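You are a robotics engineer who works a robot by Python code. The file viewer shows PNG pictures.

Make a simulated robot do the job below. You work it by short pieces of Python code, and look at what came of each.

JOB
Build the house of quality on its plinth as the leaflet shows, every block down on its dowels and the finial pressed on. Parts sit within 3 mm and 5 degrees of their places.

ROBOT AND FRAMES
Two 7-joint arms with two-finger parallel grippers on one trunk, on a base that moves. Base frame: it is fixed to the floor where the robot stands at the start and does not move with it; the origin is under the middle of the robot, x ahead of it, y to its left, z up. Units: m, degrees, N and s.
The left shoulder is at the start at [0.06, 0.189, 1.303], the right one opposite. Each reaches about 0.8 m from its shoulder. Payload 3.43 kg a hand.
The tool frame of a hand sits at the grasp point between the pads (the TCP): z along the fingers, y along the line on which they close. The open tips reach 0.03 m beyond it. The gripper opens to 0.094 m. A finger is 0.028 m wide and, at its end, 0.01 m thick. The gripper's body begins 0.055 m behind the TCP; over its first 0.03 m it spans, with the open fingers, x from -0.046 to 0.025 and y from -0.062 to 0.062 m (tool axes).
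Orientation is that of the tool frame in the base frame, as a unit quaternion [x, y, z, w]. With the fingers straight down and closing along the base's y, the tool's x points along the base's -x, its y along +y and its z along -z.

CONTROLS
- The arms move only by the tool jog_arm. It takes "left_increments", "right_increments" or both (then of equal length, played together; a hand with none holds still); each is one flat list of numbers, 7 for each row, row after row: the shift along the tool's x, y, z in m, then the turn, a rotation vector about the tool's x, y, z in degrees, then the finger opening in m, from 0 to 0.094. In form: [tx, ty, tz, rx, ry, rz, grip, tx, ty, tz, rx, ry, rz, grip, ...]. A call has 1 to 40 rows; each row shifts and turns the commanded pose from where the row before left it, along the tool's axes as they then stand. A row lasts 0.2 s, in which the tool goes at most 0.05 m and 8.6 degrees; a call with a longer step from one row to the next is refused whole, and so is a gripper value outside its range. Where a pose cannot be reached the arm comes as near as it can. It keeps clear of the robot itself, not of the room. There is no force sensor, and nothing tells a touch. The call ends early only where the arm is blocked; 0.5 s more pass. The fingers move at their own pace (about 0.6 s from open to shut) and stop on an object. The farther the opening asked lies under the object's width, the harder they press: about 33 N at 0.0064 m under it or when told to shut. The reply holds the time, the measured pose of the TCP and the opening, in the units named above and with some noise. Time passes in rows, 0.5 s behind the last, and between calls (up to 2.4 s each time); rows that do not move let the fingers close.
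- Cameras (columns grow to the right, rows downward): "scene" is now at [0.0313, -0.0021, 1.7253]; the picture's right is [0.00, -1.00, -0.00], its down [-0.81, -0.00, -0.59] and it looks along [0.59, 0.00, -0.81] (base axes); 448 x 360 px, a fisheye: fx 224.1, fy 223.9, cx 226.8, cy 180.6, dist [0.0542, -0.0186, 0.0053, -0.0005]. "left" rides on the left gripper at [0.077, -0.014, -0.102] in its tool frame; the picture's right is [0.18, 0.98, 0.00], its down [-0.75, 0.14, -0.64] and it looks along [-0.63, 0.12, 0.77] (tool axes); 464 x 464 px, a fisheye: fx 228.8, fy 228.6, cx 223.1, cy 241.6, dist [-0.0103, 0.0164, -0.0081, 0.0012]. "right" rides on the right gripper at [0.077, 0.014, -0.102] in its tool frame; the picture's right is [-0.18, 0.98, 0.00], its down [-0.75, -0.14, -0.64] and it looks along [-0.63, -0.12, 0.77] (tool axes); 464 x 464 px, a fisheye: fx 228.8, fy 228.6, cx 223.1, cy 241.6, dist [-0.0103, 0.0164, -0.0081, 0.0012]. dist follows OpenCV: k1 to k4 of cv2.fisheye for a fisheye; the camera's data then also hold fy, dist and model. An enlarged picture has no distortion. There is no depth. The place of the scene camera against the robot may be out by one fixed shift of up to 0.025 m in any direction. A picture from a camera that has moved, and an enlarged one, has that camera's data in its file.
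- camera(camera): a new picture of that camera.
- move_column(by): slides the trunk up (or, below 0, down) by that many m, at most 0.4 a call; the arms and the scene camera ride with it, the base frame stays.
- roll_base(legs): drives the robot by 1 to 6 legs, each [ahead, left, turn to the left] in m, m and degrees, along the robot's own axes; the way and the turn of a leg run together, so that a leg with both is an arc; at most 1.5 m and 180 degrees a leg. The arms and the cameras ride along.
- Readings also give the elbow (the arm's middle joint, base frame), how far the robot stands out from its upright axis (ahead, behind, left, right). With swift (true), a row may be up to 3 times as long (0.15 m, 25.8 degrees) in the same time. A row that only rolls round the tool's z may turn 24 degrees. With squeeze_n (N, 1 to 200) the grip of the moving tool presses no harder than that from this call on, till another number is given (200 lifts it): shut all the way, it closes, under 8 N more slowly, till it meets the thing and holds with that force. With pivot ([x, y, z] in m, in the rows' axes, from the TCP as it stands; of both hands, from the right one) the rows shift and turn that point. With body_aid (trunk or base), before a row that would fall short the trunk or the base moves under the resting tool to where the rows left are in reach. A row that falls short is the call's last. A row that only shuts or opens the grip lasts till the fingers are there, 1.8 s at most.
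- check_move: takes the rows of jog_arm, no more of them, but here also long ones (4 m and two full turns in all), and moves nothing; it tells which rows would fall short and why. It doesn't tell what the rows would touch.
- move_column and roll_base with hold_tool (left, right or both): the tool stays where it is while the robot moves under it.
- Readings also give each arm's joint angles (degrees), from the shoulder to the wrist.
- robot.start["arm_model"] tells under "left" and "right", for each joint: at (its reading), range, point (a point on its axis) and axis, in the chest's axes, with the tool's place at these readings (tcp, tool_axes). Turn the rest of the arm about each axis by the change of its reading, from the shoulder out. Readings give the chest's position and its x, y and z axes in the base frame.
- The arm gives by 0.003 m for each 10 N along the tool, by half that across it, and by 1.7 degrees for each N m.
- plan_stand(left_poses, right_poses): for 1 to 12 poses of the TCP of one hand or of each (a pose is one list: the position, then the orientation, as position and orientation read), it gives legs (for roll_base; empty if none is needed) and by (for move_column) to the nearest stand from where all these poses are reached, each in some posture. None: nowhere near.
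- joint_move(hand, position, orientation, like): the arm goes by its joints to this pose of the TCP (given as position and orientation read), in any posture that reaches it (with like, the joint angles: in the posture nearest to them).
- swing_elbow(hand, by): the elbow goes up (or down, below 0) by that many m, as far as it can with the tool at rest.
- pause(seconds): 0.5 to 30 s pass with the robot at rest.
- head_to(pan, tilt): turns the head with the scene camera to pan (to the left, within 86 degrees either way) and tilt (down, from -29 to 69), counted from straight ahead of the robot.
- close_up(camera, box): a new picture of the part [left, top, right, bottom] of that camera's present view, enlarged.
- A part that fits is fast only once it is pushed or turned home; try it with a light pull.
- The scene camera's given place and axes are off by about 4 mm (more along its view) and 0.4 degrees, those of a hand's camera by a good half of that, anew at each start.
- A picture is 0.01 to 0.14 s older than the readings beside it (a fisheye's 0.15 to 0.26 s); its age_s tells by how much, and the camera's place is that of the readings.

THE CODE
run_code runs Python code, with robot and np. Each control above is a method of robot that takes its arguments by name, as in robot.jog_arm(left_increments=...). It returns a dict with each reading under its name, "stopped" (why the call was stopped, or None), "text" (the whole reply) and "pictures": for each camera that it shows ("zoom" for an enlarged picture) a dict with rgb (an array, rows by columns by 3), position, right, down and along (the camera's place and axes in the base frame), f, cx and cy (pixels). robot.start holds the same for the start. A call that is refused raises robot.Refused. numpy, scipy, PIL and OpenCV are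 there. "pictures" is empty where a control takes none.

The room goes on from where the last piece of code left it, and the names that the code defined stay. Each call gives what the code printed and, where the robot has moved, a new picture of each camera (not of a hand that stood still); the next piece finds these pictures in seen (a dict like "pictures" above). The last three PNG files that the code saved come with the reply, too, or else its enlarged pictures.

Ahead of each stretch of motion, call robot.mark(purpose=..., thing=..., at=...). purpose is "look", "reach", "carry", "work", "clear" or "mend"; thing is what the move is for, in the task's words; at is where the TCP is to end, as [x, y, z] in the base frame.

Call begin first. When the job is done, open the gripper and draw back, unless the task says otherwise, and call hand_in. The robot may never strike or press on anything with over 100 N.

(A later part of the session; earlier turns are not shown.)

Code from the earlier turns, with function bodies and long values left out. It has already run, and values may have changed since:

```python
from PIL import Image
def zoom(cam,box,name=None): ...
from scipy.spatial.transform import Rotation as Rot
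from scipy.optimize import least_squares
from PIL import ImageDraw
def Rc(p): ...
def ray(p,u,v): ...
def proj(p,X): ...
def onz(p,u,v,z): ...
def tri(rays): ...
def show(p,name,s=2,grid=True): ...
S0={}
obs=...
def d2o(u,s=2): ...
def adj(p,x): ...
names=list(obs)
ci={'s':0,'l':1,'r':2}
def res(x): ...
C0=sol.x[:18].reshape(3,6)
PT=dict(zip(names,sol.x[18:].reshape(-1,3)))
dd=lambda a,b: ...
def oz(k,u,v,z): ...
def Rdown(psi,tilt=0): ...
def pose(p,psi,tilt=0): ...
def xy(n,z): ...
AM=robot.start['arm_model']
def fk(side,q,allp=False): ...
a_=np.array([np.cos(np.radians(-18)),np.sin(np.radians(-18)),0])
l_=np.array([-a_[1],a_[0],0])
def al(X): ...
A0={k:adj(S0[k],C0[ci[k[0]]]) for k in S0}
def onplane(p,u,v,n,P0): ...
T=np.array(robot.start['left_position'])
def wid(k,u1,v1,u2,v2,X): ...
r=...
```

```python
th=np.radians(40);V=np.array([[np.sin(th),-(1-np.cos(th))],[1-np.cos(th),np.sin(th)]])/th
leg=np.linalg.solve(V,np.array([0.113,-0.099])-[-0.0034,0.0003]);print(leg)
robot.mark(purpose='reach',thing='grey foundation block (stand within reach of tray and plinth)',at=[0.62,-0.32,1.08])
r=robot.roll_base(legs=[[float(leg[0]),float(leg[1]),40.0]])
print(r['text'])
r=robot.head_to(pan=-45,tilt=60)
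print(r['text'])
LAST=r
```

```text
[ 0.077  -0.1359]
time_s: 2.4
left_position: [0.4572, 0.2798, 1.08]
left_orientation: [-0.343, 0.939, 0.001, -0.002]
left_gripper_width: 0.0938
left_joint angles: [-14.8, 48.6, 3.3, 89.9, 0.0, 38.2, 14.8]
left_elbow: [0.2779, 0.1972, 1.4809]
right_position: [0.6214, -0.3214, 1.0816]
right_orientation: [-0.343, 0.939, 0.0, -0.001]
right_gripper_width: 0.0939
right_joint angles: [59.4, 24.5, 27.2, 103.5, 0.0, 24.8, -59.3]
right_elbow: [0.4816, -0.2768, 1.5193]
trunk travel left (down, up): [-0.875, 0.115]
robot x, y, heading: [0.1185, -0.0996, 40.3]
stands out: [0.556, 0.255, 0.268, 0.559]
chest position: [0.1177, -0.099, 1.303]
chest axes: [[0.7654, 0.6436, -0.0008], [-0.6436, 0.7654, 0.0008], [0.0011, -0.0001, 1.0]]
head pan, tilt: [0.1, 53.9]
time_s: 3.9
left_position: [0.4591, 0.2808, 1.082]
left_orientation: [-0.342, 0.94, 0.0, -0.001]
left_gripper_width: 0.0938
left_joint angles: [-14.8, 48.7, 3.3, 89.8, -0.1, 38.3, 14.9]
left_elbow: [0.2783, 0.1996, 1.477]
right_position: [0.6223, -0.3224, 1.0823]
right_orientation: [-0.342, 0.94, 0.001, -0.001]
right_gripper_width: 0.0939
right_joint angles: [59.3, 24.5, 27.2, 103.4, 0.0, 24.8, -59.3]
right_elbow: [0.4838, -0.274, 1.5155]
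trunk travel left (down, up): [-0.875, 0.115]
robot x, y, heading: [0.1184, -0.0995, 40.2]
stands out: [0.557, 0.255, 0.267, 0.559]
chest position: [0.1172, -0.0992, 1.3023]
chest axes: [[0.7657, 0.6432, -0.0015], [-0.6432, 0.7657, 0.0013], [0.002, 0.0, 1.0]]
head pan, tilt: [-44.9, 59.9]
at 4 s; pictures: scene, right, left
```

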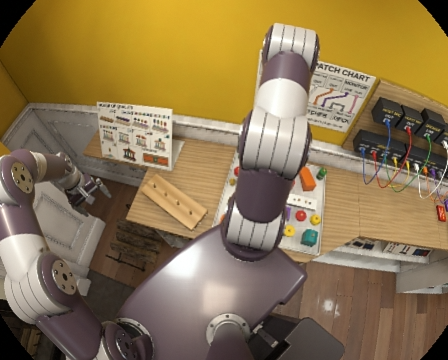

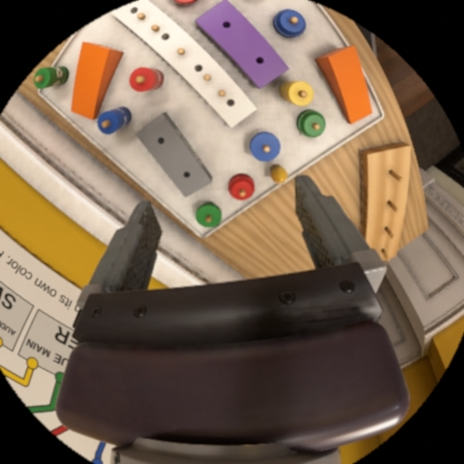

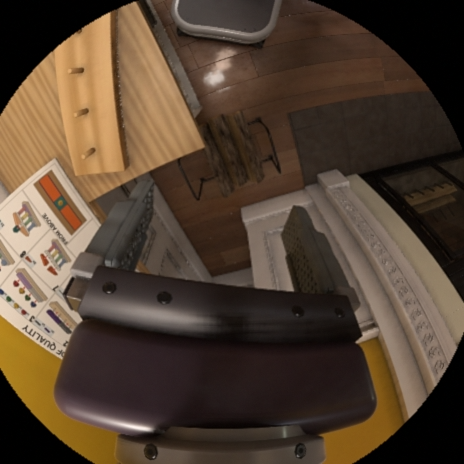

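```python
from scipy.ndimage import map_coordinates, gaussian_filter1d
def campic(cam): return robot.camera(camera=cam)['pictures'][cam]
def zoom_at(cam,base,X,rad):
    X=np.array(X,float); d=X-base['position']; d/=np.linalg.norm(d)
    e1=np.cross(d,[0.1,0.3,1.]);e1/=np.linalg.norm(e1);e2=np.cross(d,e1)
    an=np.linspace(0,2*np.pi,16,endpoint=False)
    uv=proj(base,X+rad*(np.outer(np.cos(an),e1)+np.outer(np.sin(an),e2)))
    H,W=base['rgb'].shape[:2]
    lo=np.floor(uv.min(0));hi=np.ceil(uv.max(0))
    lo=np.clip(lo,0,[W-12,H-12]);hi=np.clip(hi,lo+12,[W,H])
    return zoom(cam,[int(lo[0]),int(lo[1]),int(hi[0]),int(hi[1])])
def edges(p,P,T,search,sig=0.8):
    uv=proj(p,P);t=proj(p,P+1e-4*T)-uv;t/=np.linalg.norm(t,axis=1)[:,None]+1e-12;n=np.stack([-t[:,1],t[:,0]],1)
    s=np.arange(-search-2,search+2.01,0.5);img=p['rgb'].astype(float);H,W=img.shape[:2]
    prof=0
    for o in(-1.2,0,1.2):
        q=uv[:,None,:]+s[None,:,None]*n[:,None,:]+o*t[:,None,:]
        prof=prof+np.stack([map_coordinates(img[...,c],[q[...,1],q[...,0]],order=1,mode='nearest') for c in range(3)],-1)/3
    g=np.linalg.norm(gaussian_filter1d(prof,sig*2,axis=1,order=1),axis=2)*2
    w=np.sqrt(g)*np.exp(-0.5*(s/(search*0.9))**2)
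    pk=np.zeros_like(g,bool);pk[:,4:-4]=(g[:,4:-4]>=g[:,3:-5])&(g[:,4:-4]>=g[:,5:-3])
    w=w*pk;i=np.clip(w.argmax(1),1,len(s)-2);k=np.arange(len(P))
    a,b,c=g[k,i-1],g[k,i],g[k,i+1];off=np.clip(0.5*(a-c)/(a-2*b+c-1e-9),-1,1)
    e=uv+n*(s[i]+0.5*off)[:,None]
    ok=(w.max(1)>0)&(b>2.5)&(e[:,0]>2)&(e[:,0]<W-3)&(e[:,1]>2)&(e[:,1]<H-3)
    return e,n,ok,b
def circ(c,r,a0=0,a1=360,n=48):
    an=np.radians(np.linspace(a0,a1,n,endpoint=(a1-a0)<360))
    return np.array(c)+r*np.stack([np.cos(an),np.sin(an),0*an],1),np.stack([-np.sin(an),np.cos(an),0*an],1)
def seg(A,B,n=20,m=0.06):
    A=np.array(A,float);B=np.array(B,float);s=np.linspace(m,1-m,n)[:,None]
    return A+s*(B-A),np.tile((B-A)/np.linalg.norm(B-A),(n,1))
def cat(L): return np.vstack([x[0] for x in L]),np.vstack([x[1] for x in L])
def azi(c,p): d=p['position']-c; return np.degrees(np.arctan2(d[1],d[0]))
def silh(c,r0,z0,r1,z1,p,n=8):
    d=p['position'][:2]-np.array(c[:2]);D=np.linalg.norm(d);a=np.arctan2(d[1],d[0]);k=(r1-r0)/(z1-z0)
    b=np.arccos(np.clip((r0+k*(p['position'][2]-z0))/D,-1,1));L=[]
    for s in(1,-1):
        u=np.array([np.cos(a+s*b),np.sin(a+s*b),0]);C=np.array([c[0],c[1],0])
        L.append(seg(C+r0*u+[0,0,z0],C+r1*u+[0,0,z1],n,0.12))
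    return cat(L)
def efit(pics,model,x0,sig0,searches=(10,6,3,2),fs=0.5):
    x0=np.array(x0,float);x=x0.copy();sig0=np.array(sig0,float)
    for se in searches:
        E=[edges(p,*model(x,p),se) for p in pics]
        def rr(z,prior=True):
            xx=x0+z*sig0
            r=[(((proj(p,model(xx,p)[0])-e)*n).sum(1))[ok] for p,(e,n,ok,b) in zip(pics,E)]
            return np.concatenate(r+([z*0.7] if prior else []))
        s=least_squares(rr,(x-x0)/sig0,loss='cauchy',f_scale=max(fs,se/5),diff_step=None,x_scale=1.0,max_nfev=30)
        x=x0+s.x*sig0
    r=rr(s.x,False)
    return x,dict(n=len(r),inl=float(np.mean(abs(r)<1)) if len(r) else 0,med=float(np.median(abs(r))) if len(r) else 9)
def overlay(p,P,s=2,col=(0,255,255)):
    im=Image.fromarray(p['rgb']);im=im.resize((im.width*s,im.height*s),Image.BICUBIC);d=ImageDraw.Draw(im)
    if P is not None:
        for u,v in (proj(p,P)+0.5)*s-0.5: d.ellipse([u-1,v-1,u+1,v+1],fill=col)
    return im
def sheet(ims,name,cols=2,sz=None):
    if sz: ims=[i.resize((sz,sz),Image.LANCZOS) for i in ims]
    w=max(i.width for i in ims);h=max(i.height for i in ims);rows=(len(ims)+cols-1)//cols
    S=Image.new('RGB',(w*cols,h*rows))
    for k,i in enumerate(ims): S.paste(i,((k%cols)*w,(k//cols)*h))
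    S.save(name)
ROUND=['bbase','gbase','ybase','rbase','bshaft','gshaft','yshaft','rshaft','bcap','gcap','ycap','rcap']
V1={'read':LAST,'r':campic('right'),'l':campic('left'),'s':campic('scene')}
Z1={}
for n in ROUND+['fin','key','G_h1','G_h2','W_h1','W_h2','W_h3','W_h4','U_h1','U_h2','D1','D2','D3','D4']:
    Z1[n]=zoom_at('right',V1['r'],PT[n]-[0,0,0.015*(n in ROUND)],0.04)
allP=np.array(list(PT.values()))
sheet([overlay(Z1[n],allP,1) for n in ['bbase','gbase','rbase','bshaft','yshaft','gshaft','bcap','gcap','fin']],'a.png',3)
sheet([overlay(Z1[n],allP,1) for n in ['G_h1','G_h2','W_h1','W_h3','U_h1','D1','D4','key','ycap']],'b.png',3)
```

```text
at 4 s; pictures: a.png, b.png
```

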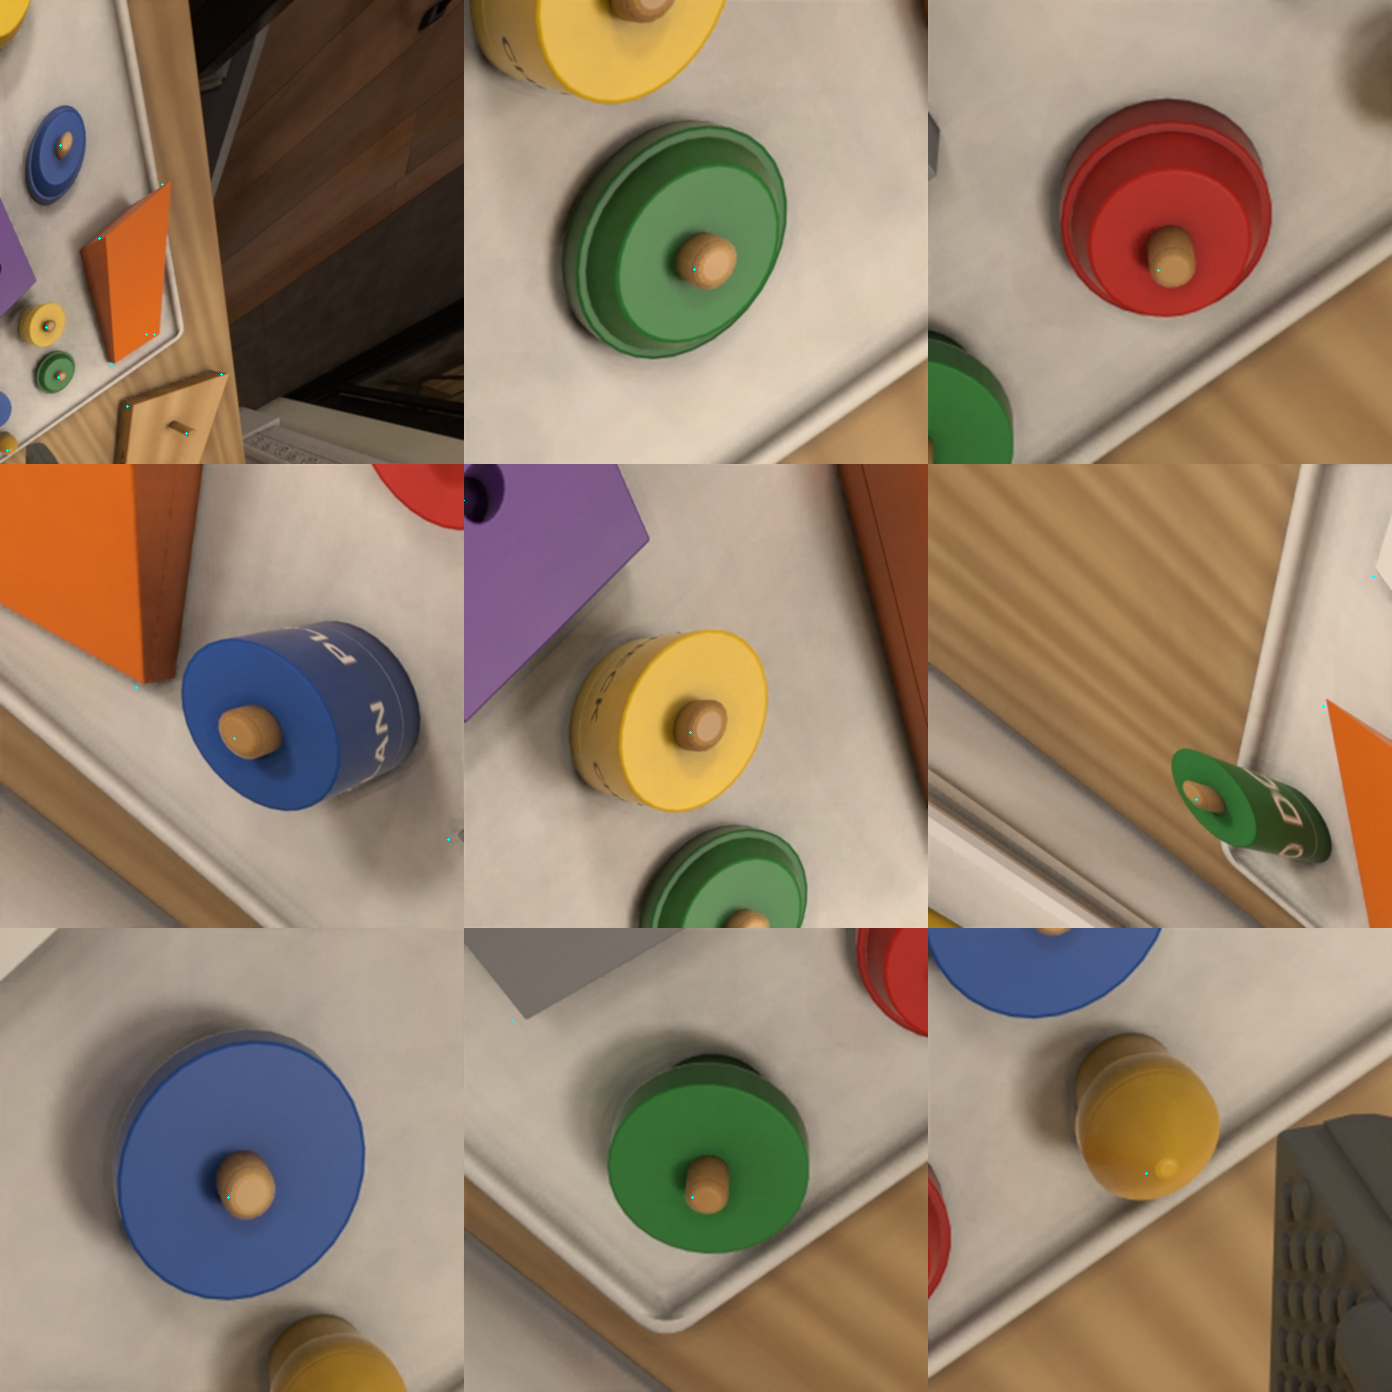

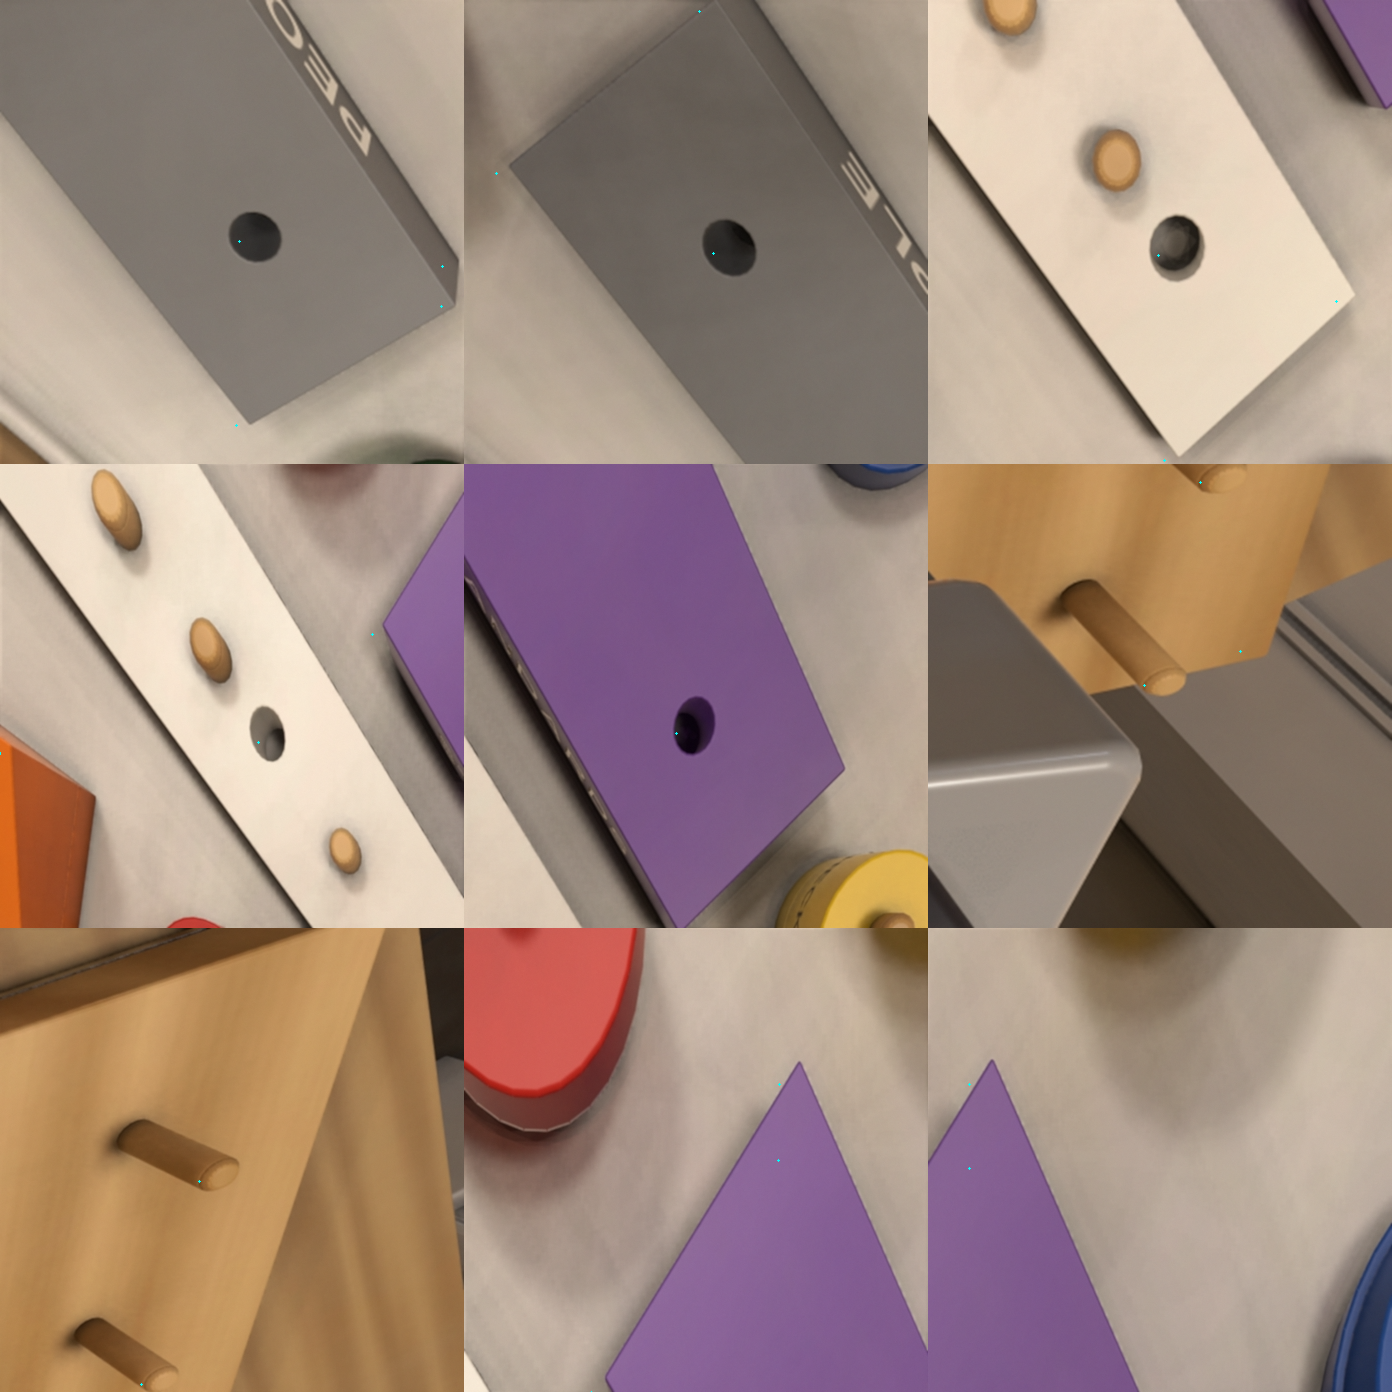

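```python
for n in ['D1','D2','D3','D4']:
    Z1['l'+n]=zoom_at('left',V1['l'],PT[n]-[0,0,0.015],0.04)
Z1['sP']=zoom_at('scene',V1['s'],(PT['D2']+PT['D3'])/2,0.16)
Z1['sT']=zoom('scene',[275,160,335,220])
sheet([overlay(Z1['l'+n],allP,1) for n in ['D1','D2','D3','D4']],'a.png',2)
overlay(Z1['sP'],allP,2).save('b.png')
F={}
F['r1']=zoom('right',[110,190,180,260]);F['r2']=zoom('right',[275,165,345,235]);F['l1']=zoom('left',[105,170,175,240]);F['l2']=zoom('left',[270,195,340,265])
sheet([overlay(F[k],None,1) for k in F],'c.png',2)
```

```text
at 4 s; pictures: a.png, b.png, c.png
```

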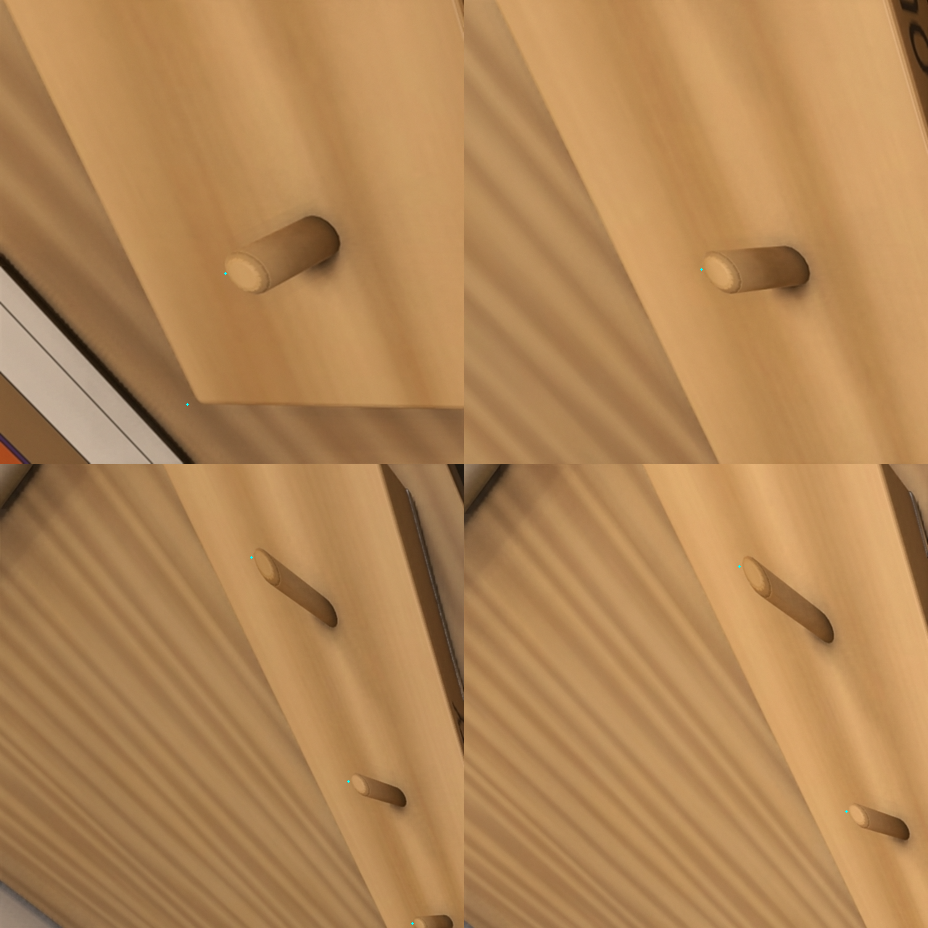

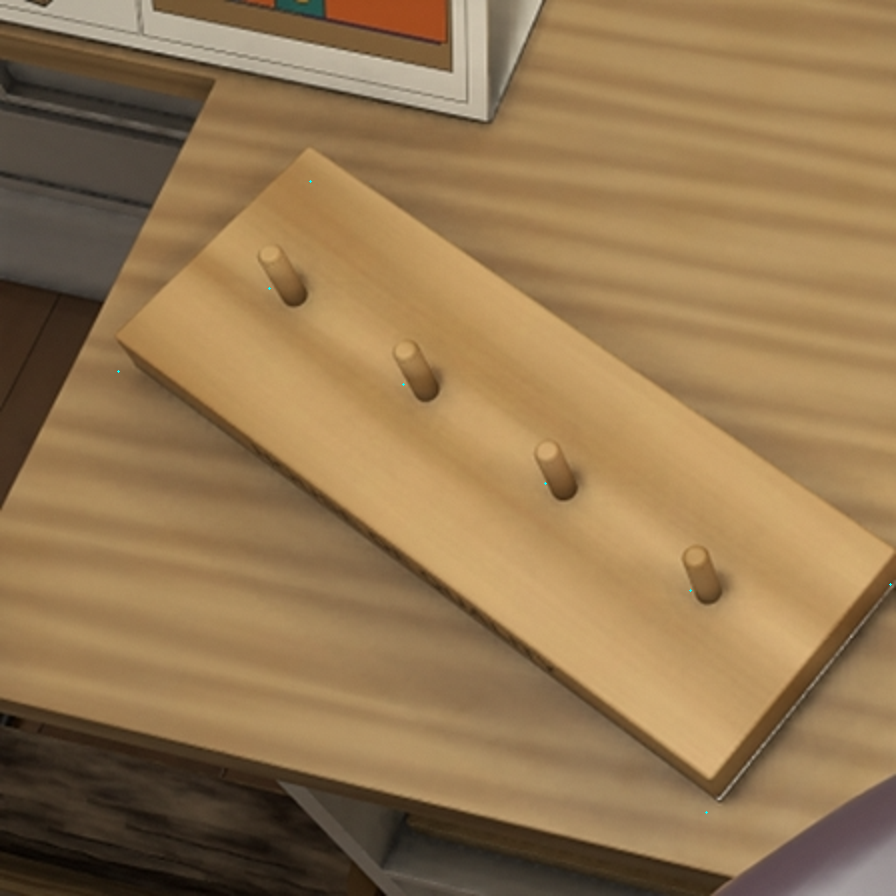

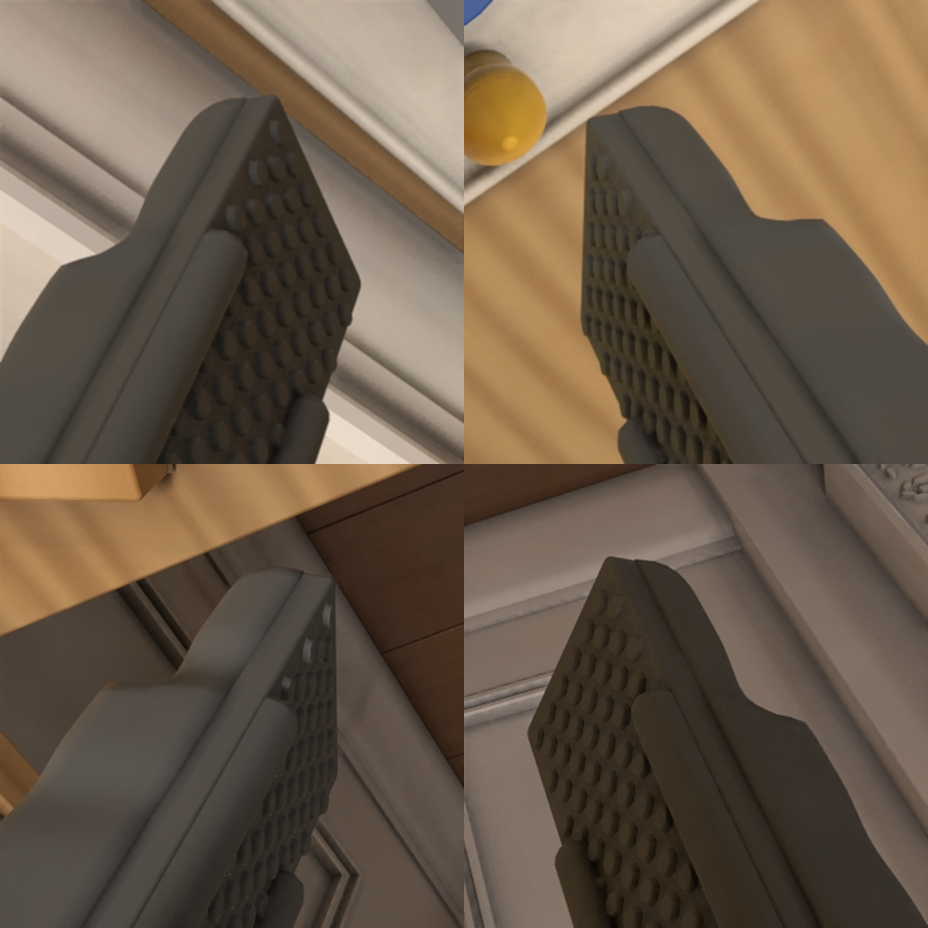

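```python
def orth(R):
    U,_,Vt=np.linalg.svd(R);return U@Vt
def T44(R,p):
    T=np.eye(4);T[:3,:3]=R;T[:3,3]=p;return T
def Tcam(p): return T44(orth(Rc(p)),p['position'])
def Tread(r,s): return T44(Rot.from_quat(r[s+'_orientation']).as_matrix(),r[s+'_position'])
MS={'right':[],'left':[]}
for s,pa in (('right',[(robot.start,robot.start['pictures']['right']),(V1['read'],V1['r'])]),('left',[(robot.start,robot.start['pictures']['left']),(V1['read'],V1['l'])])):
    for r,p in pa:
        M=np.linalg.inv(Tread(r,s))@Tcam(p);MS[s].append(M);print(s,M[:3,3],Rot.from_matrix(M[:3,:3]).as_rotvec(degrees=True))
def meanT(L): return T44(Rot.from_matrix([m[:3,:3] for m in L]).mean().as_matrix(),np.mean([m[:3,3] for m in L],0))
MN={s:meanT(MS[s]) for s in MS}
MN['right'][:3,3]=[0.077,0.0136,-0.1022];MN['left'][:3,3]=[0.077,-0.0136,-0.1022]
def dT(x): return T44(Rot.from_rotvec(x[3:6]).as_matrix(),x[:3])
def withT(p,T):
    q=dict(p);q['position']=T[:3,3];q['right'],q['down'],q['along']=T[:3,0],T[:3,1],T[:3,2];return q
O=[]  # name,pic,cam,stand,u,v
for n in obs:
    for c,u,v in obs[n]: O.append((n,S0[c],{'s':'scene','l':'left','r':'right'}[c[0]],0,d2o(u),d2o(v),0.6))
O.append(('gshaft',S0['sB'],'scene',0,d2o(752),d2o(237),0.6))
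for n,k,u,v in [('gbase','gbase',248,264),('rbase','rbase',245,271),('bshaft','bshaft',238,266),('yshaft','yshaft',244,258),('bcap','bcap',247,268),('gcap','gcap',244,271),('fin','fin',239,240),('gshaft','gshaft',267,329),('bbase','bbase',66,142),('G_h1','G_h1',255,237),('G_h2','G_h2',265,247),('W_h1','W_h1',249,248),('W_h3','W_h3',268,269),('U_h1','U_h1',230,261),('D1','D1',238,218),('D4','D4',219,245),('G_fl','G_h1',250,424),('G_fr','G_h2',46,166),('W_nl','W_h1',426,295),('W_fl','W_h1',251,457),('U_nr','key',335,134),('U_fr','key',141,451)]:
    O.append((n,Z1[k],'right',1,u,v,1.0))
for n,k,u,v in [('D1','lD1',243,273),('D2','lD2',254,271),('D3','lD3',358,320),('D4','lD3',264,101),('P_fl','lD1',200,402)]: O.append((n,Z1[k],'left',1,u,v,1.0))
for n,u,v in [('D1',270,254),('D2',405,349),('D3',547,450),('D4',695,555),('P_fl',310,147),('P_nl',117,339),('P_nr',711,781)]: O.append((n,Z1['sP'],'scene1',1,d2o(u),d2o(v),0.6))
FO=[('right','r1',277,96,1,-1),('right','r1',361,285,-1,-1),('right','r2',124,118,1,1),('right','r2',119,330,-1,1),('left','l1',333,113,1,-1),('left','l1',337,309,-1,-1),('left','l2',143,94,1,1),('left','l2',64,271,-1,1)]
names2=names+['gshaft'];X0=np.array([PT[n] for n in names2])
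sg=np.r_[[.015]*3,[np.radians(.4)]*3,[.015]*3,[np.radians(.4)]*3,[.0015]*3,[np.radians(.2)]*3,[.0015]*3,[np.radians(.2)]*3,[.002,.002,.0003,1e-4,1e-4,np.radians(.15)],[.003,.001,.001]]
def res2(x):
    c=x[:33]*sg;X=x[33:].reshape(-1,3)*1e-3+X0;r=[]
    D={'scene':dT(c[:6]),'scene1':dT(c[6:12]),'left':dT(c[12:18]),'right':dT(c[18:24])};B=dT(c[24:30]);cache={}
    for n,p,cam,st,u,v,s in O:
        if id(p) not in cache:
            T=Tcam(p)@D[cam]
            cache[id(p)]=withT(p,T if st else B@T)
        r+=list((proj(cache[id(p)],X[names2.index(n)])[0]-[u,v])/s)
    for s,k,u,v,sx,sy in FO:
        q=withT(F[k],MN[s]@D[s]);r+=list((proj(q,[sx*(0.011+c[30]),sy*(0.047+c[31]),0.03+c[32]])[0]-[u,v])/3)
    I=lambda n:X[names2.index(n)]
    for grp in (['P_fl','P_nl','P_fr','P_nr'],['D1','D2','D3','D4'],['G_h1','G_h2','G_fl','G_nl','G_fr','G_nr','U_h1','U_h2','U_nr','U_fr'],['W_h1','W_h2','W_h3','W_h4','W_nl','W_fl','W_nr','W_fr'],['G_nlb','G_nrb','W_nrb','U_nrb','K_nlb','K_nrb','O1_lnb'],['gcap','bcap','ycap','rcap'],['gbase','bbase','ybase','rbase'],['gshaft','bshaft','yshaft','rshaft']):
        z=np.array([I(n)[2] for n in grp]); r+=list((z-z.mean())/0.0002)
    return np.r_[r,x[:33]]
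sol=least_squares(res2,np.zeros(33+X0.size),loss='soft_l1',max_nfev=25)
c=sol.x[:33]*sg
for i,nm in enumerate(['scene','scene1','left','right','base']): print(nm,c[6*i:6*i+3]*1000,np.degrees(c[6*i+3:6*i+6]))
print('finger',c[30:]*1000,'rms',np.sqrt(np.mean(sol.fun**2)));print(sol.fun[2*len(O):2*len(O)+16]*3)
DC={'scene':dT(c[6:12]),'left':dT(c[12:18]),'right':dT(c[18:24])};B0=dT(c[24:30]);DS0=dT(c[:6])
for s in('left','right'): print(s,(MN[s]@DC[s])[:3,3])
PT.update(dict(zip(names2,sol.x[33:].reshape(-1,3)*1e-3+X0)))
for n in names2: print(n,PT[n])
```

```text
right [ 0.077   0.0135 -0.1029] [-29.0005 -35.068   96.0953]
right [ 0.0767  0.0142 -0.1008] [-28.7757 -34.9431  96.0934]
left [ 0.0774 -0.0127 -0.1016] [-33.27   -27.6854  75.8833]
left [ 0.0769 -0.0126 -0.1013] [-33.3011 -27.5654  75.8922]
scene [-2.5779 16.1975 12.8004] [-0.0801 -0.0741 -0.0544]
scene1 [-2.7397 18.0583 15.4924] [ 0.025  -0.1097 -0.0437]
left [-0.0294 -2.3203 -4.4501] [ 0.0756 -0.0187 -0.215 ]
right [-0.0251 -0.3893  2.5949] [0.2375 0.2298 0.0324]
base [0.0446 1.3543 0.1296] [-0.0001 -0.0005 -0.0575]
finger [ 2.7124  0.8098 -0.6718] rms 0.6773752326613302
[-1.114   0.5554  0.8883  1.5702  0.6523  1.1087 -0.2205 -5.5153  0.6848  0.659  -0.3467  2.197   0.3365 -2.6467 -1.1228 -2.291 ]
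left [ 0.0816 -0.0145 -0.1041]
right [ 0.0757  0.0133 -0.1   ]
P_fl [0.7097 0.1439 0.8268]
P_nl [0.6255 0.2137 0.8268]
P_fr [ 0.509  -0.0914  0.8267]
P_nr [ 0.426  -0.0211  0.8268]
D1 [0.6372 0.1436 0.8644]
D2 [0.5906 0.0889 0.8644]
D3 [0.5445 0.0337 0.8645]
D4 [ 0.4971 -0.0209  0.8645]
G_h1 [ 0.712  -0.3396  0.8302]
G_h2 [ 0.6767 -0.4022  0.8302]
G_fl [ 0.7529 -0.3231  0.8301]
G_nl [ 0.7043 -0.2956  0.8302]
G_fr [ 0.6837 -0.4457  0.8302]
G_nr [ 0.6365 -0.4187  0.8302]
G_nlb [ 0.7055 -0.2958  0.8076]
G_nrb [ 0.6363 -0.4188  0.8076]
W_h1 [ 0.5749 -0.3351  0.8261]
W_h2 [ 0.5498 -0.4023  0.8261]
W_h3 [ 0.5242 -0.4698  0.8262]
W_h4 [ 0.4992 -0.5373  0.8261]
W_nl [ 0.5631 -0.2968  0.826 ]
W_fl [ 0.6091 -0.314   0.8261]
W_nr [ 0.4652 -0.5587  0.826 ]
W_fr [ 0.5106 -0.5749  0.826 ]
W_nrb [ 0.465  -0.5582  0.8076]
U_h1 [ 0.496  -0.3338  0.8302]
U_h2 [ 0.4715 -0.4011  0.8302]
U_nr [ 0.4337 -0.4243  0.8301]
U_fr [ 0.4858 -0.4431  0.8301]
U_nrb [ 0.4341 -0.4244  0.8076]
gcap [ 0.7663 -0.2694  0.8462]
rbase [ 0.6947 -0.2427  0.8404]
bcap [ 0.6078 -0.2546  0.8462]
gbase [ 0.5324 -0.2079  0.8404]
yshaft [ 0.5079 -0.2651  0.8727]
bbase [ 0.4127 -0.3287  0.8405]
ycap [ 0.3846 -0.4143  0.8461]
rcap [ 0.4439 -0.4788  0.8461]
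ybase [ 0.4229 -0.5477  0.8404]
key [ 0.3427 -0.4925  0.8816]
bshaft [ 0.6713 -0.4862  0.8727]
rshaft [ 0.5933 -0.4608  0.8728]
fin [ 0.6358 -0.2066  0.8515]
K_nl [ 0.3293 -0.4598  0.8626]
K_nr [ 0.3091 -0.5046  0.8637]
K_fl [ 0.374  -0.4793  0.8629]
K_fr [ 0.3539 -0.5244  0.8639]
K_nlb [ 0.3294 -0.4599  0.8076]
K_nrb [ 0.3097 -0.5047  0.8076]
O1_hn [ 0.393  -0.2451  0.8597]
O1_hf [ 0.4376 -0.2647  0.8603]
O1_ln [ 0.4423 -0.1324  0.8208]
O1_lf [ 0.4873 -0.1519  0.8225]
O1_lnb [ 0.443  -0.132   0.8076]
gshaft [ 0.6366 -0.6322  0.8727]
at 4 s; pictures: none, as the robot has not moved
```

```python
def cal(p,cam): return withT(p,Tcam(p)@DC[cam])
def tcp_from(p,s): return Tcam(p)@np.linalg.inv(MN[s])
def Tp(p,psi,tilt=0): return T44(Rdown(psi,tilt).as_matrix(),np.array(p,float))
def par(T):
    y=T[:3,1];psi=np.degrees(np.arctan2(-y[0],y[1]))
    R=Rot.from_euler('z',-psi,degrees=True).as_matrix()@T[:3,:3]
    return np.r_[T[:3,3],psi,np.degrees(np.arctan2(R[0,2],-R[2,2])),np.degrees(np.arcsin(y[2]))]
def timed(start,wps,blend=1.6):
    # start: [x,y,z,psi,tilt,grip]; wps: list of ([x,y,z,psi,tilt,grip], m per row)
    K=[np.array(start,float)];t=[0.]
    for w,v in wps:
        w=np.array(w,float);d=w-K[-1]
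        t.append(t[-1]+max(np.linalg.norm(d[:3])/v,np.hypot(d[3],d[4])/7.8,0.3));K.append(w)
    K=np.array(K);t=np.array(t);N=int(np.ceil(t[-1]+blend));t=t*(N-blend)/t[-1]
    out=[]
    for i in range(1,N+1):
        ts=i-np.linspace(0,blend,33)
        out.append([np.interp(ts,t,K[:,j]).mean() for j in range(6)])
    return np.array(out)
def incs(T0,Ts,gs):
    rows=[];T=T0
    for Tn,g in zip(Ts,gs):
        D=np.linalg.inv(T)@Tn
        rows+=list(D[:3,3])+list(Rot.from_matrix(D[:3,:3]).as_rotvec(degrees=True))+[float(np.clip(g,0,0.094))];T=Tn
    return [float(x) for x in rows]
def chest(r): return T44(orth(np.array(r['chest axes']).T),r['chest position'])
CH=chest(V1['read'])
def fkw(s,q): p,R=fk(s,q); return CH@T44(orth(R),p)
def ik(s,T,q0):
    lo,hi=np.array(AM[s]['range']).T
    def rr(q):
        D=np.linalg.inv(T)@fkw(s,q);return np.r_[D[:3,3]*1000,Rot.from_matrix(D[:3,:3]).as_rotvec(degrees=True)*3,(q-q0)*0.002]
    o=least_squares(rr,np.clip(q0,lo+4,hi-4),bounds=(lo+3,hi-3));return o.x,np.linalg.norm(o.fun[:6])
e_=PT['D1']-PT['D4'];e_[2]=0;e_/=np.linalg.norm(e_);f_=np.array([-e_[1],e_[0],0]);Pc=(PT['D1']+PT['D2']+PT['D3']+PT['D4'])/4
PSI=np.degrees(np.arctan2(e_[1],e_[0]));print(PSI,Pc)
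TL=Tp([0,0,0],PSI-90,78);campos=np.r_[(Pc+0.28*f_)[:2],0.95]
TL[:3,3]=campos-TL[:3,:3]@(MN['left']@DC['left'])[:3,3];print(TL)
qL0=np.array(V1['read']['left_joint angles'])
for j5 in(-90,90):
    q,e=ik('left',TL,np.array([5,50,20,90,j5,-85,0.]));print(q.round(1),e)
pL=withT(V1['l'],TL@MN['left']@DC['left'])
for n in('D1','D4'):
    for z in(0.827,0.9,1.0): print(n,z,proj(pL,[PT[n][0],PT[n][1],z]))
print(proj(pL,[Pc[0],Pc[1],1.08]))
```

```text
49.579518987712746 [0.5674 0.0613 0.8644]
[[-0.1583  0.6484  0.7447  0.454 ]
 [ 0.1348  0.7613 -0.6342  0.1769]
 [-0.9781  0.     -0.2079  1.0081]
 [ 0.      0.      0.      1.    ]]
[  0.3  67.5  25.5  85.7 -81.  -77.8   1.3] 2.178709332373013e-05
[  0.3  69.3  21.8  88.3 -80.9 -77.9   0.6] 0.00031981512937901915
D1 0.827 [[318.8674  61.4181]]
D1 0.9 [[308.428  112.0835]]
D1 1.0 [[289.8616 185.7148]]
D4 0.827 [[144.8487  29.1544]]
D4 0.9 [[133.2981  81.5482]]
D4 1.0 [[123.6485 159.2056]]
[[197.8155 227.637 ]]
at 4 s; pictures: none, as the robot has not moved
```

```python
qL1=np.array([0.3,67.5,25.5,85.7,-81,-77.8,1.3])
N=20;ss=np.linspace(0,1,N+1)[1:];tt=np.array([np.clip(s*N/(N-2)-np.linspace(0,2/(N-2),21),0,1).mean() for s in ss])
TL0=tcp_from(V1['l'],'left');TR0=tcp_from(V1['r'],'right')
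corr=TL0@np.linalg.inv(fkw('left',qL0))
TLs=[corr@fkw('left',qL0+(qL1-qL0)*s) for s in tt]
print(np.array([T[:3,3] for T in TLs])[::3])
rowsL=incs(TL0,TLs,[0.094]*N)
Gc=(PT['G_h1']+PT['G_h2'])/2;d=PT['G_h1']-PT['G_h2'];Gpsi=np.degrees(np.arctan2(d[1],d[0]));print(Gc,Gpsi)
st=np.r_[par(TR0)[:5],0.094]
w=timed(st,[([Gc[0],Gc[1],0.97,Gpsi,0,0.08],0.018),([Gc[0],Gc[1],0.905,Gpsi,0,0.076],0.012)],3)
w=np.vstack([np.tile(st,(N-len(w),1)),w]) if len(w)<N else w
rowsR=incs(TR0,[Tp(x[:3],x[3],x[4]) for x in w],w[:,5])
print(len(w),np.abs(np.array(rowsL).reshape(-1,7)).max(0),np.linalg.norm(np.array(rowsL).reshape(-1,7)[:,3:6],axis=1).max())
print(robot.check_move(left_increments=rowsL,right_increments=rowsR)['text'])
```

```text
[[0.4598 0.2871 1.0772]
 [0.4774 0.3318 1.043 ]
 [0.4998 0.3514 1.0148]
 [0.517  0.3374 0.9937]
 [0.5193 0.2947 0.9821]
 [0.4996 0.2358 0.9852]
 [0.462  0.1827 1.0048]]
[ 0.6943 -0.3709  0.8302] 60.557124869679704
20 [0.014  0.0236 0.0141 4.429  5.6488 4.5231 0.094 ] 7.147319627503974
every row is in reach
at 4 s; pictures: scene
```

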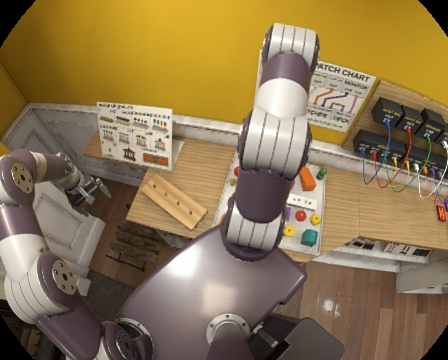

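```python
za=zoom('scene',[0,130,150,300]);zb=zoom('left',[220,130,440,350])
sheet([overlay(za,None,2),overlay(zb,None,2)],'a.png',2)
show(robot.start['pictures']['left'],'b.png')
```

```text
at 4 s; pictures: a.png, b.png
```

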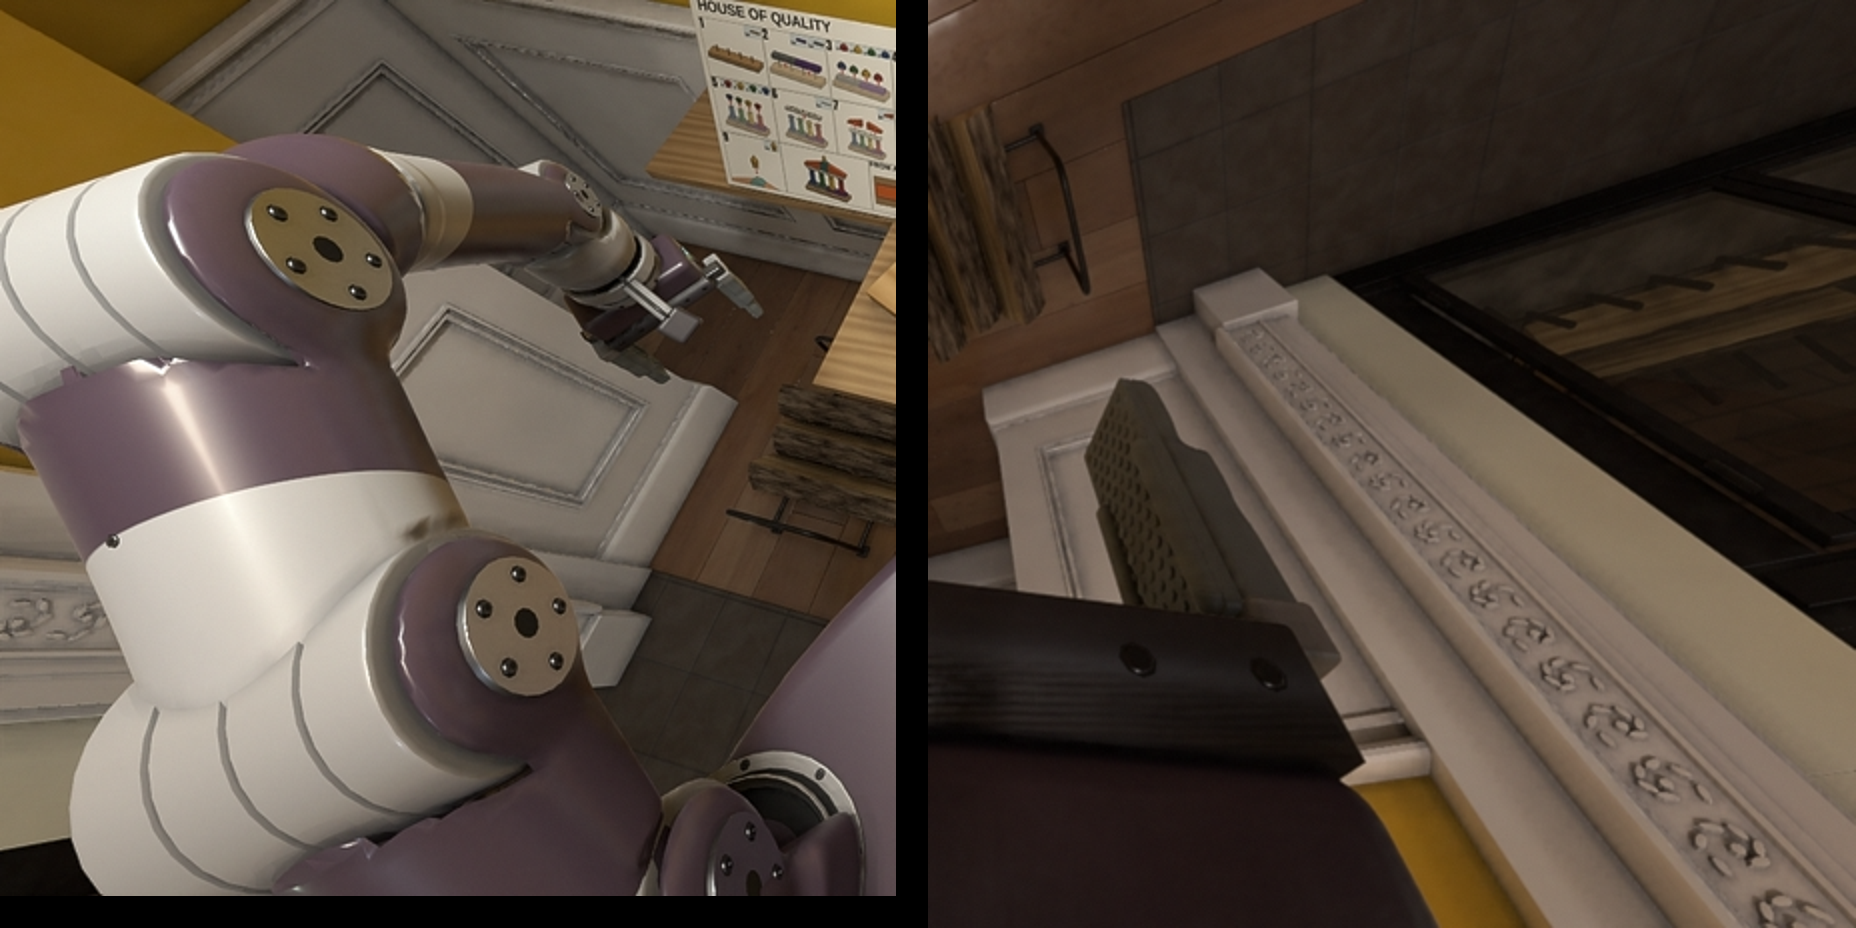

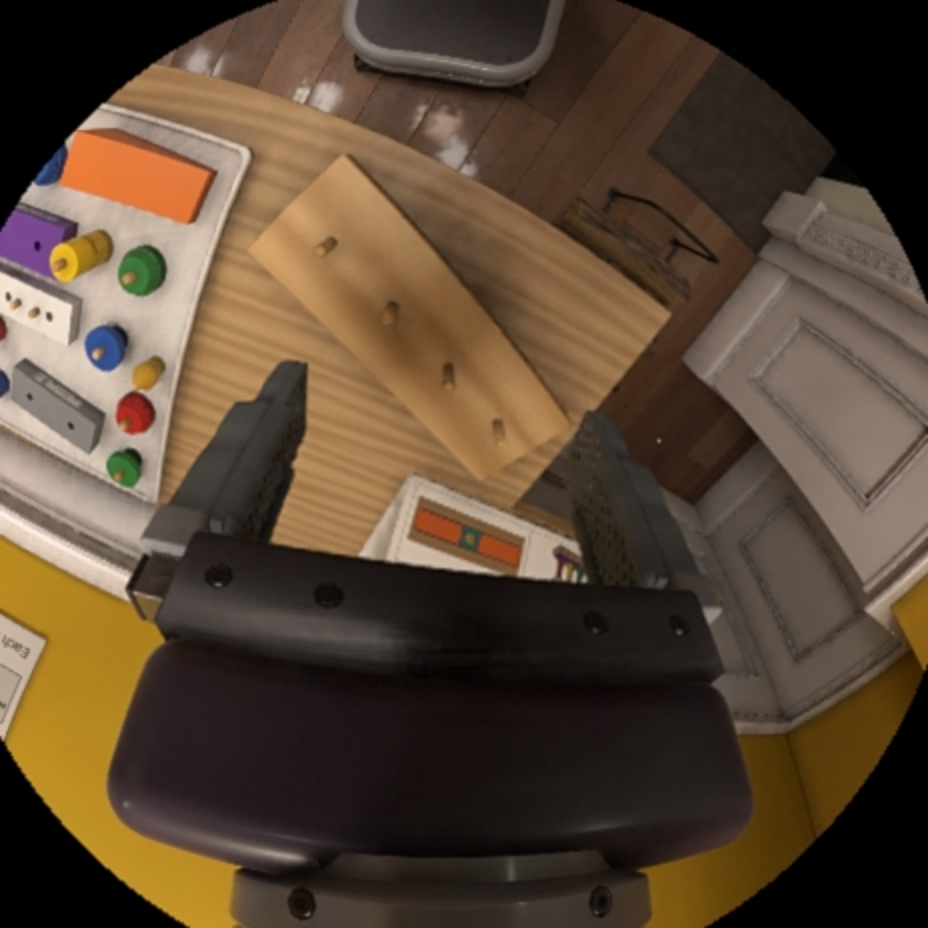

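```python
print(onz(zb,d2o(985-928),d2o(388),0.0),onz(zb,d2o(1260-928),d2o(268),0.0))
CMD={'right':Tp(w[-1,:3],w[-1,3],w[-1,4]),'left':TLs[-1]};CP=w[-1].copy()
robot.mark(purpose='reach',thing='grey foundation block PEOPLE',at=[float(x) for x in w[-1,:3]])
r=robot.jog_arm(left_increments=rowsL,right_increments=rowsR)
print(r['text']);LAST=r
print(r['pictures'].keys())
def snap():
    global VR,VL,TR
    VR=campic('right');VL=campic('left');TR=tcp_from(VR,'right')
snap()
print('cmd',CP,'\ncam',par(TR),'\nread',par(Tread(r,'right')))
print(tcp_from(VL,'left')-CMD['left'])
```

```text
[0.7762 0.8544 0.    ] [0.162  0.9842 0.    ]
time_s: 9.0
left_position: [0.4546, 0.1775, 1.0073]
left_orientation: [0.267, 0.729, -0.218, 0.591]
left_gripper_width: 0.0938
left_joint angles: [0.5, 75.5, 10.6, 95.4, -80.5, -78.3, -1.4]
left_elbow: [0.2777, 0.2887, 1.3216]
right_position: [0.6939, -0.3723, 0.9068]
right_orientation: [-0.504, 0.864, -0.001, 0.001]
right_gripper_width: 0.0771
right_joint angles: [62.3, 63.0, 25.4, 68.3, 0.0, 23.1, -82.7]
right_elbow: [0.5619, -0.3202, 1.3491]
left joints allow a turn about the tool's z of: [170.0, -170.0]
right joints allow a turn about the tool's z of: [250.0, -90.0]
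trunk travel left (down, up): [-0.875, 0.115]
robot x, y, heading: [0.1185, -0.0995, 40.2]
stands out: [0.5, 0.255, 0.256, 0.636]
chest position: [0.1182, -0.0991, 1.3059]
chest axes: [[0.7657, 0.6432, -0.0016], [-0.6432, 0.7657, 0.0014], [0.0021, 0.0, 1.0]]
head pan, tilt: [-44.9, 59.9]
dict_keys([])
cmd [ 0.6943 -0.3709  0.905  60.5571  0.      0.076 ] 
cam [ 0.6914 -0.3715  0.9074 60.5305 -0.0395 -0.0956] 
read [ 0.6939 -0.3723  0.9068 60.5128  0.0412 -0.1567]
[[-0.0024 -0.002   0.0013 -0.0026]
 [-0.0009  0.0017  0.0019 -0.0004]
 [ 0.0003 -0.0017 -0.0012 -0.0009]
 [ 0.      0.      0.      0.    ]]
at 9 s; pictures: scene, right, left
```

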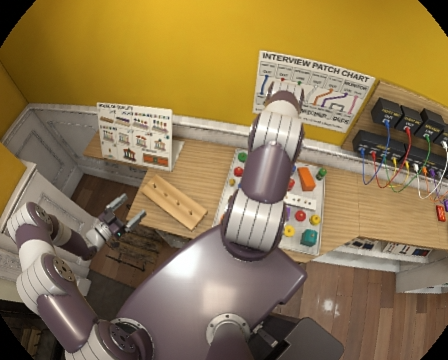

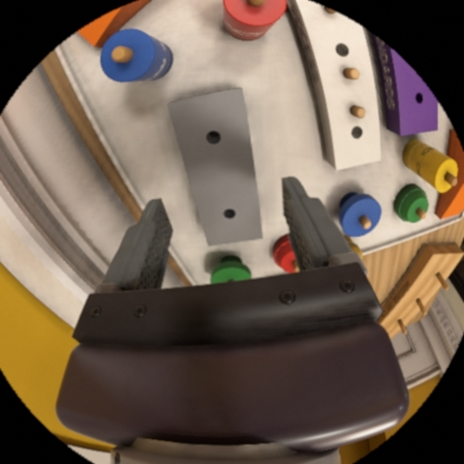

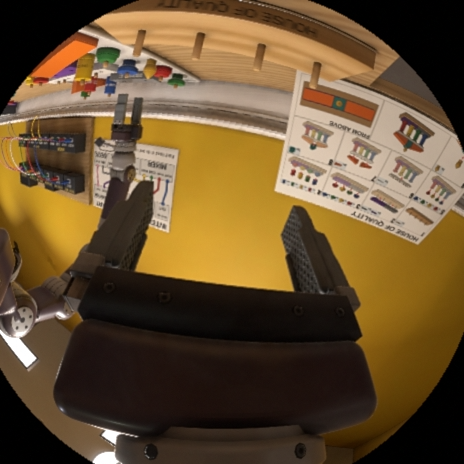

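```python
print('seen',par(tcp_from(seen['right'],'right')),seen['right']['age_s'],tcp_from(seen['left'],'left')[:3,3],seen['scene']['position'])
print('before',VR['position'],VR['age_s'],V1['s']['position'])
for i in range(3):
    snap();print(par(TR),VR['age_s'],tcp_from(VL,'left')[:3,3])
print(robot.camera(camera='right')['text'],robot.camera(camera='right')['taken'])
Z2={}
for n in ['G_h1','G_h2','bshaft','W_h1','bcap','gbase']: Z2[n]=zoom_at('right',VR,PT[n],0.03)
allP=np.array(list(PT.values()))
sheet([overlay(cal(Z2[n],'right'),allP,1) for n in Z2],'a.png',3)
for n in ['D1','D2','D3','D4']: Z2[n]=zoom_at('left',VL,PT[n]-[0,0,.012],0.035)
sheet([overlay(cal(Z2[n],'left'),allP,1).rotate(180) for n in ['D1','D2','D3','D4']],'b.png',2)
```

```text
seen [ 0.6914 -0.3715  0.9074 60.5305 -0.0395 -0.0956] 0.218 [0.4549 0.1778 1.0067] [ 0.1533 -0.1439  1.7198]
before [ 0.6416 -0.4317  1.0096] 0.218 [ 0.1531 -0.144   1.7164]
[ 0.6914 -0.3715  0.9074 60.5305 -0.0395 -0.0956] 0.218 [0.4549 0.1778 1.0067]
[ 0.6914 -0.3715  0.9074 60.5305 -0.0395 -0.0956] 0.218 [0.4549 0.1778 1.0067]
[ 0.6914 -0.3715  0.9074 60.5305 -0.0395 -0.0956] 0.218 [0.4549 0.1778 1.0067]
taken
at 9 s; pictures: a.png, b.png
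```

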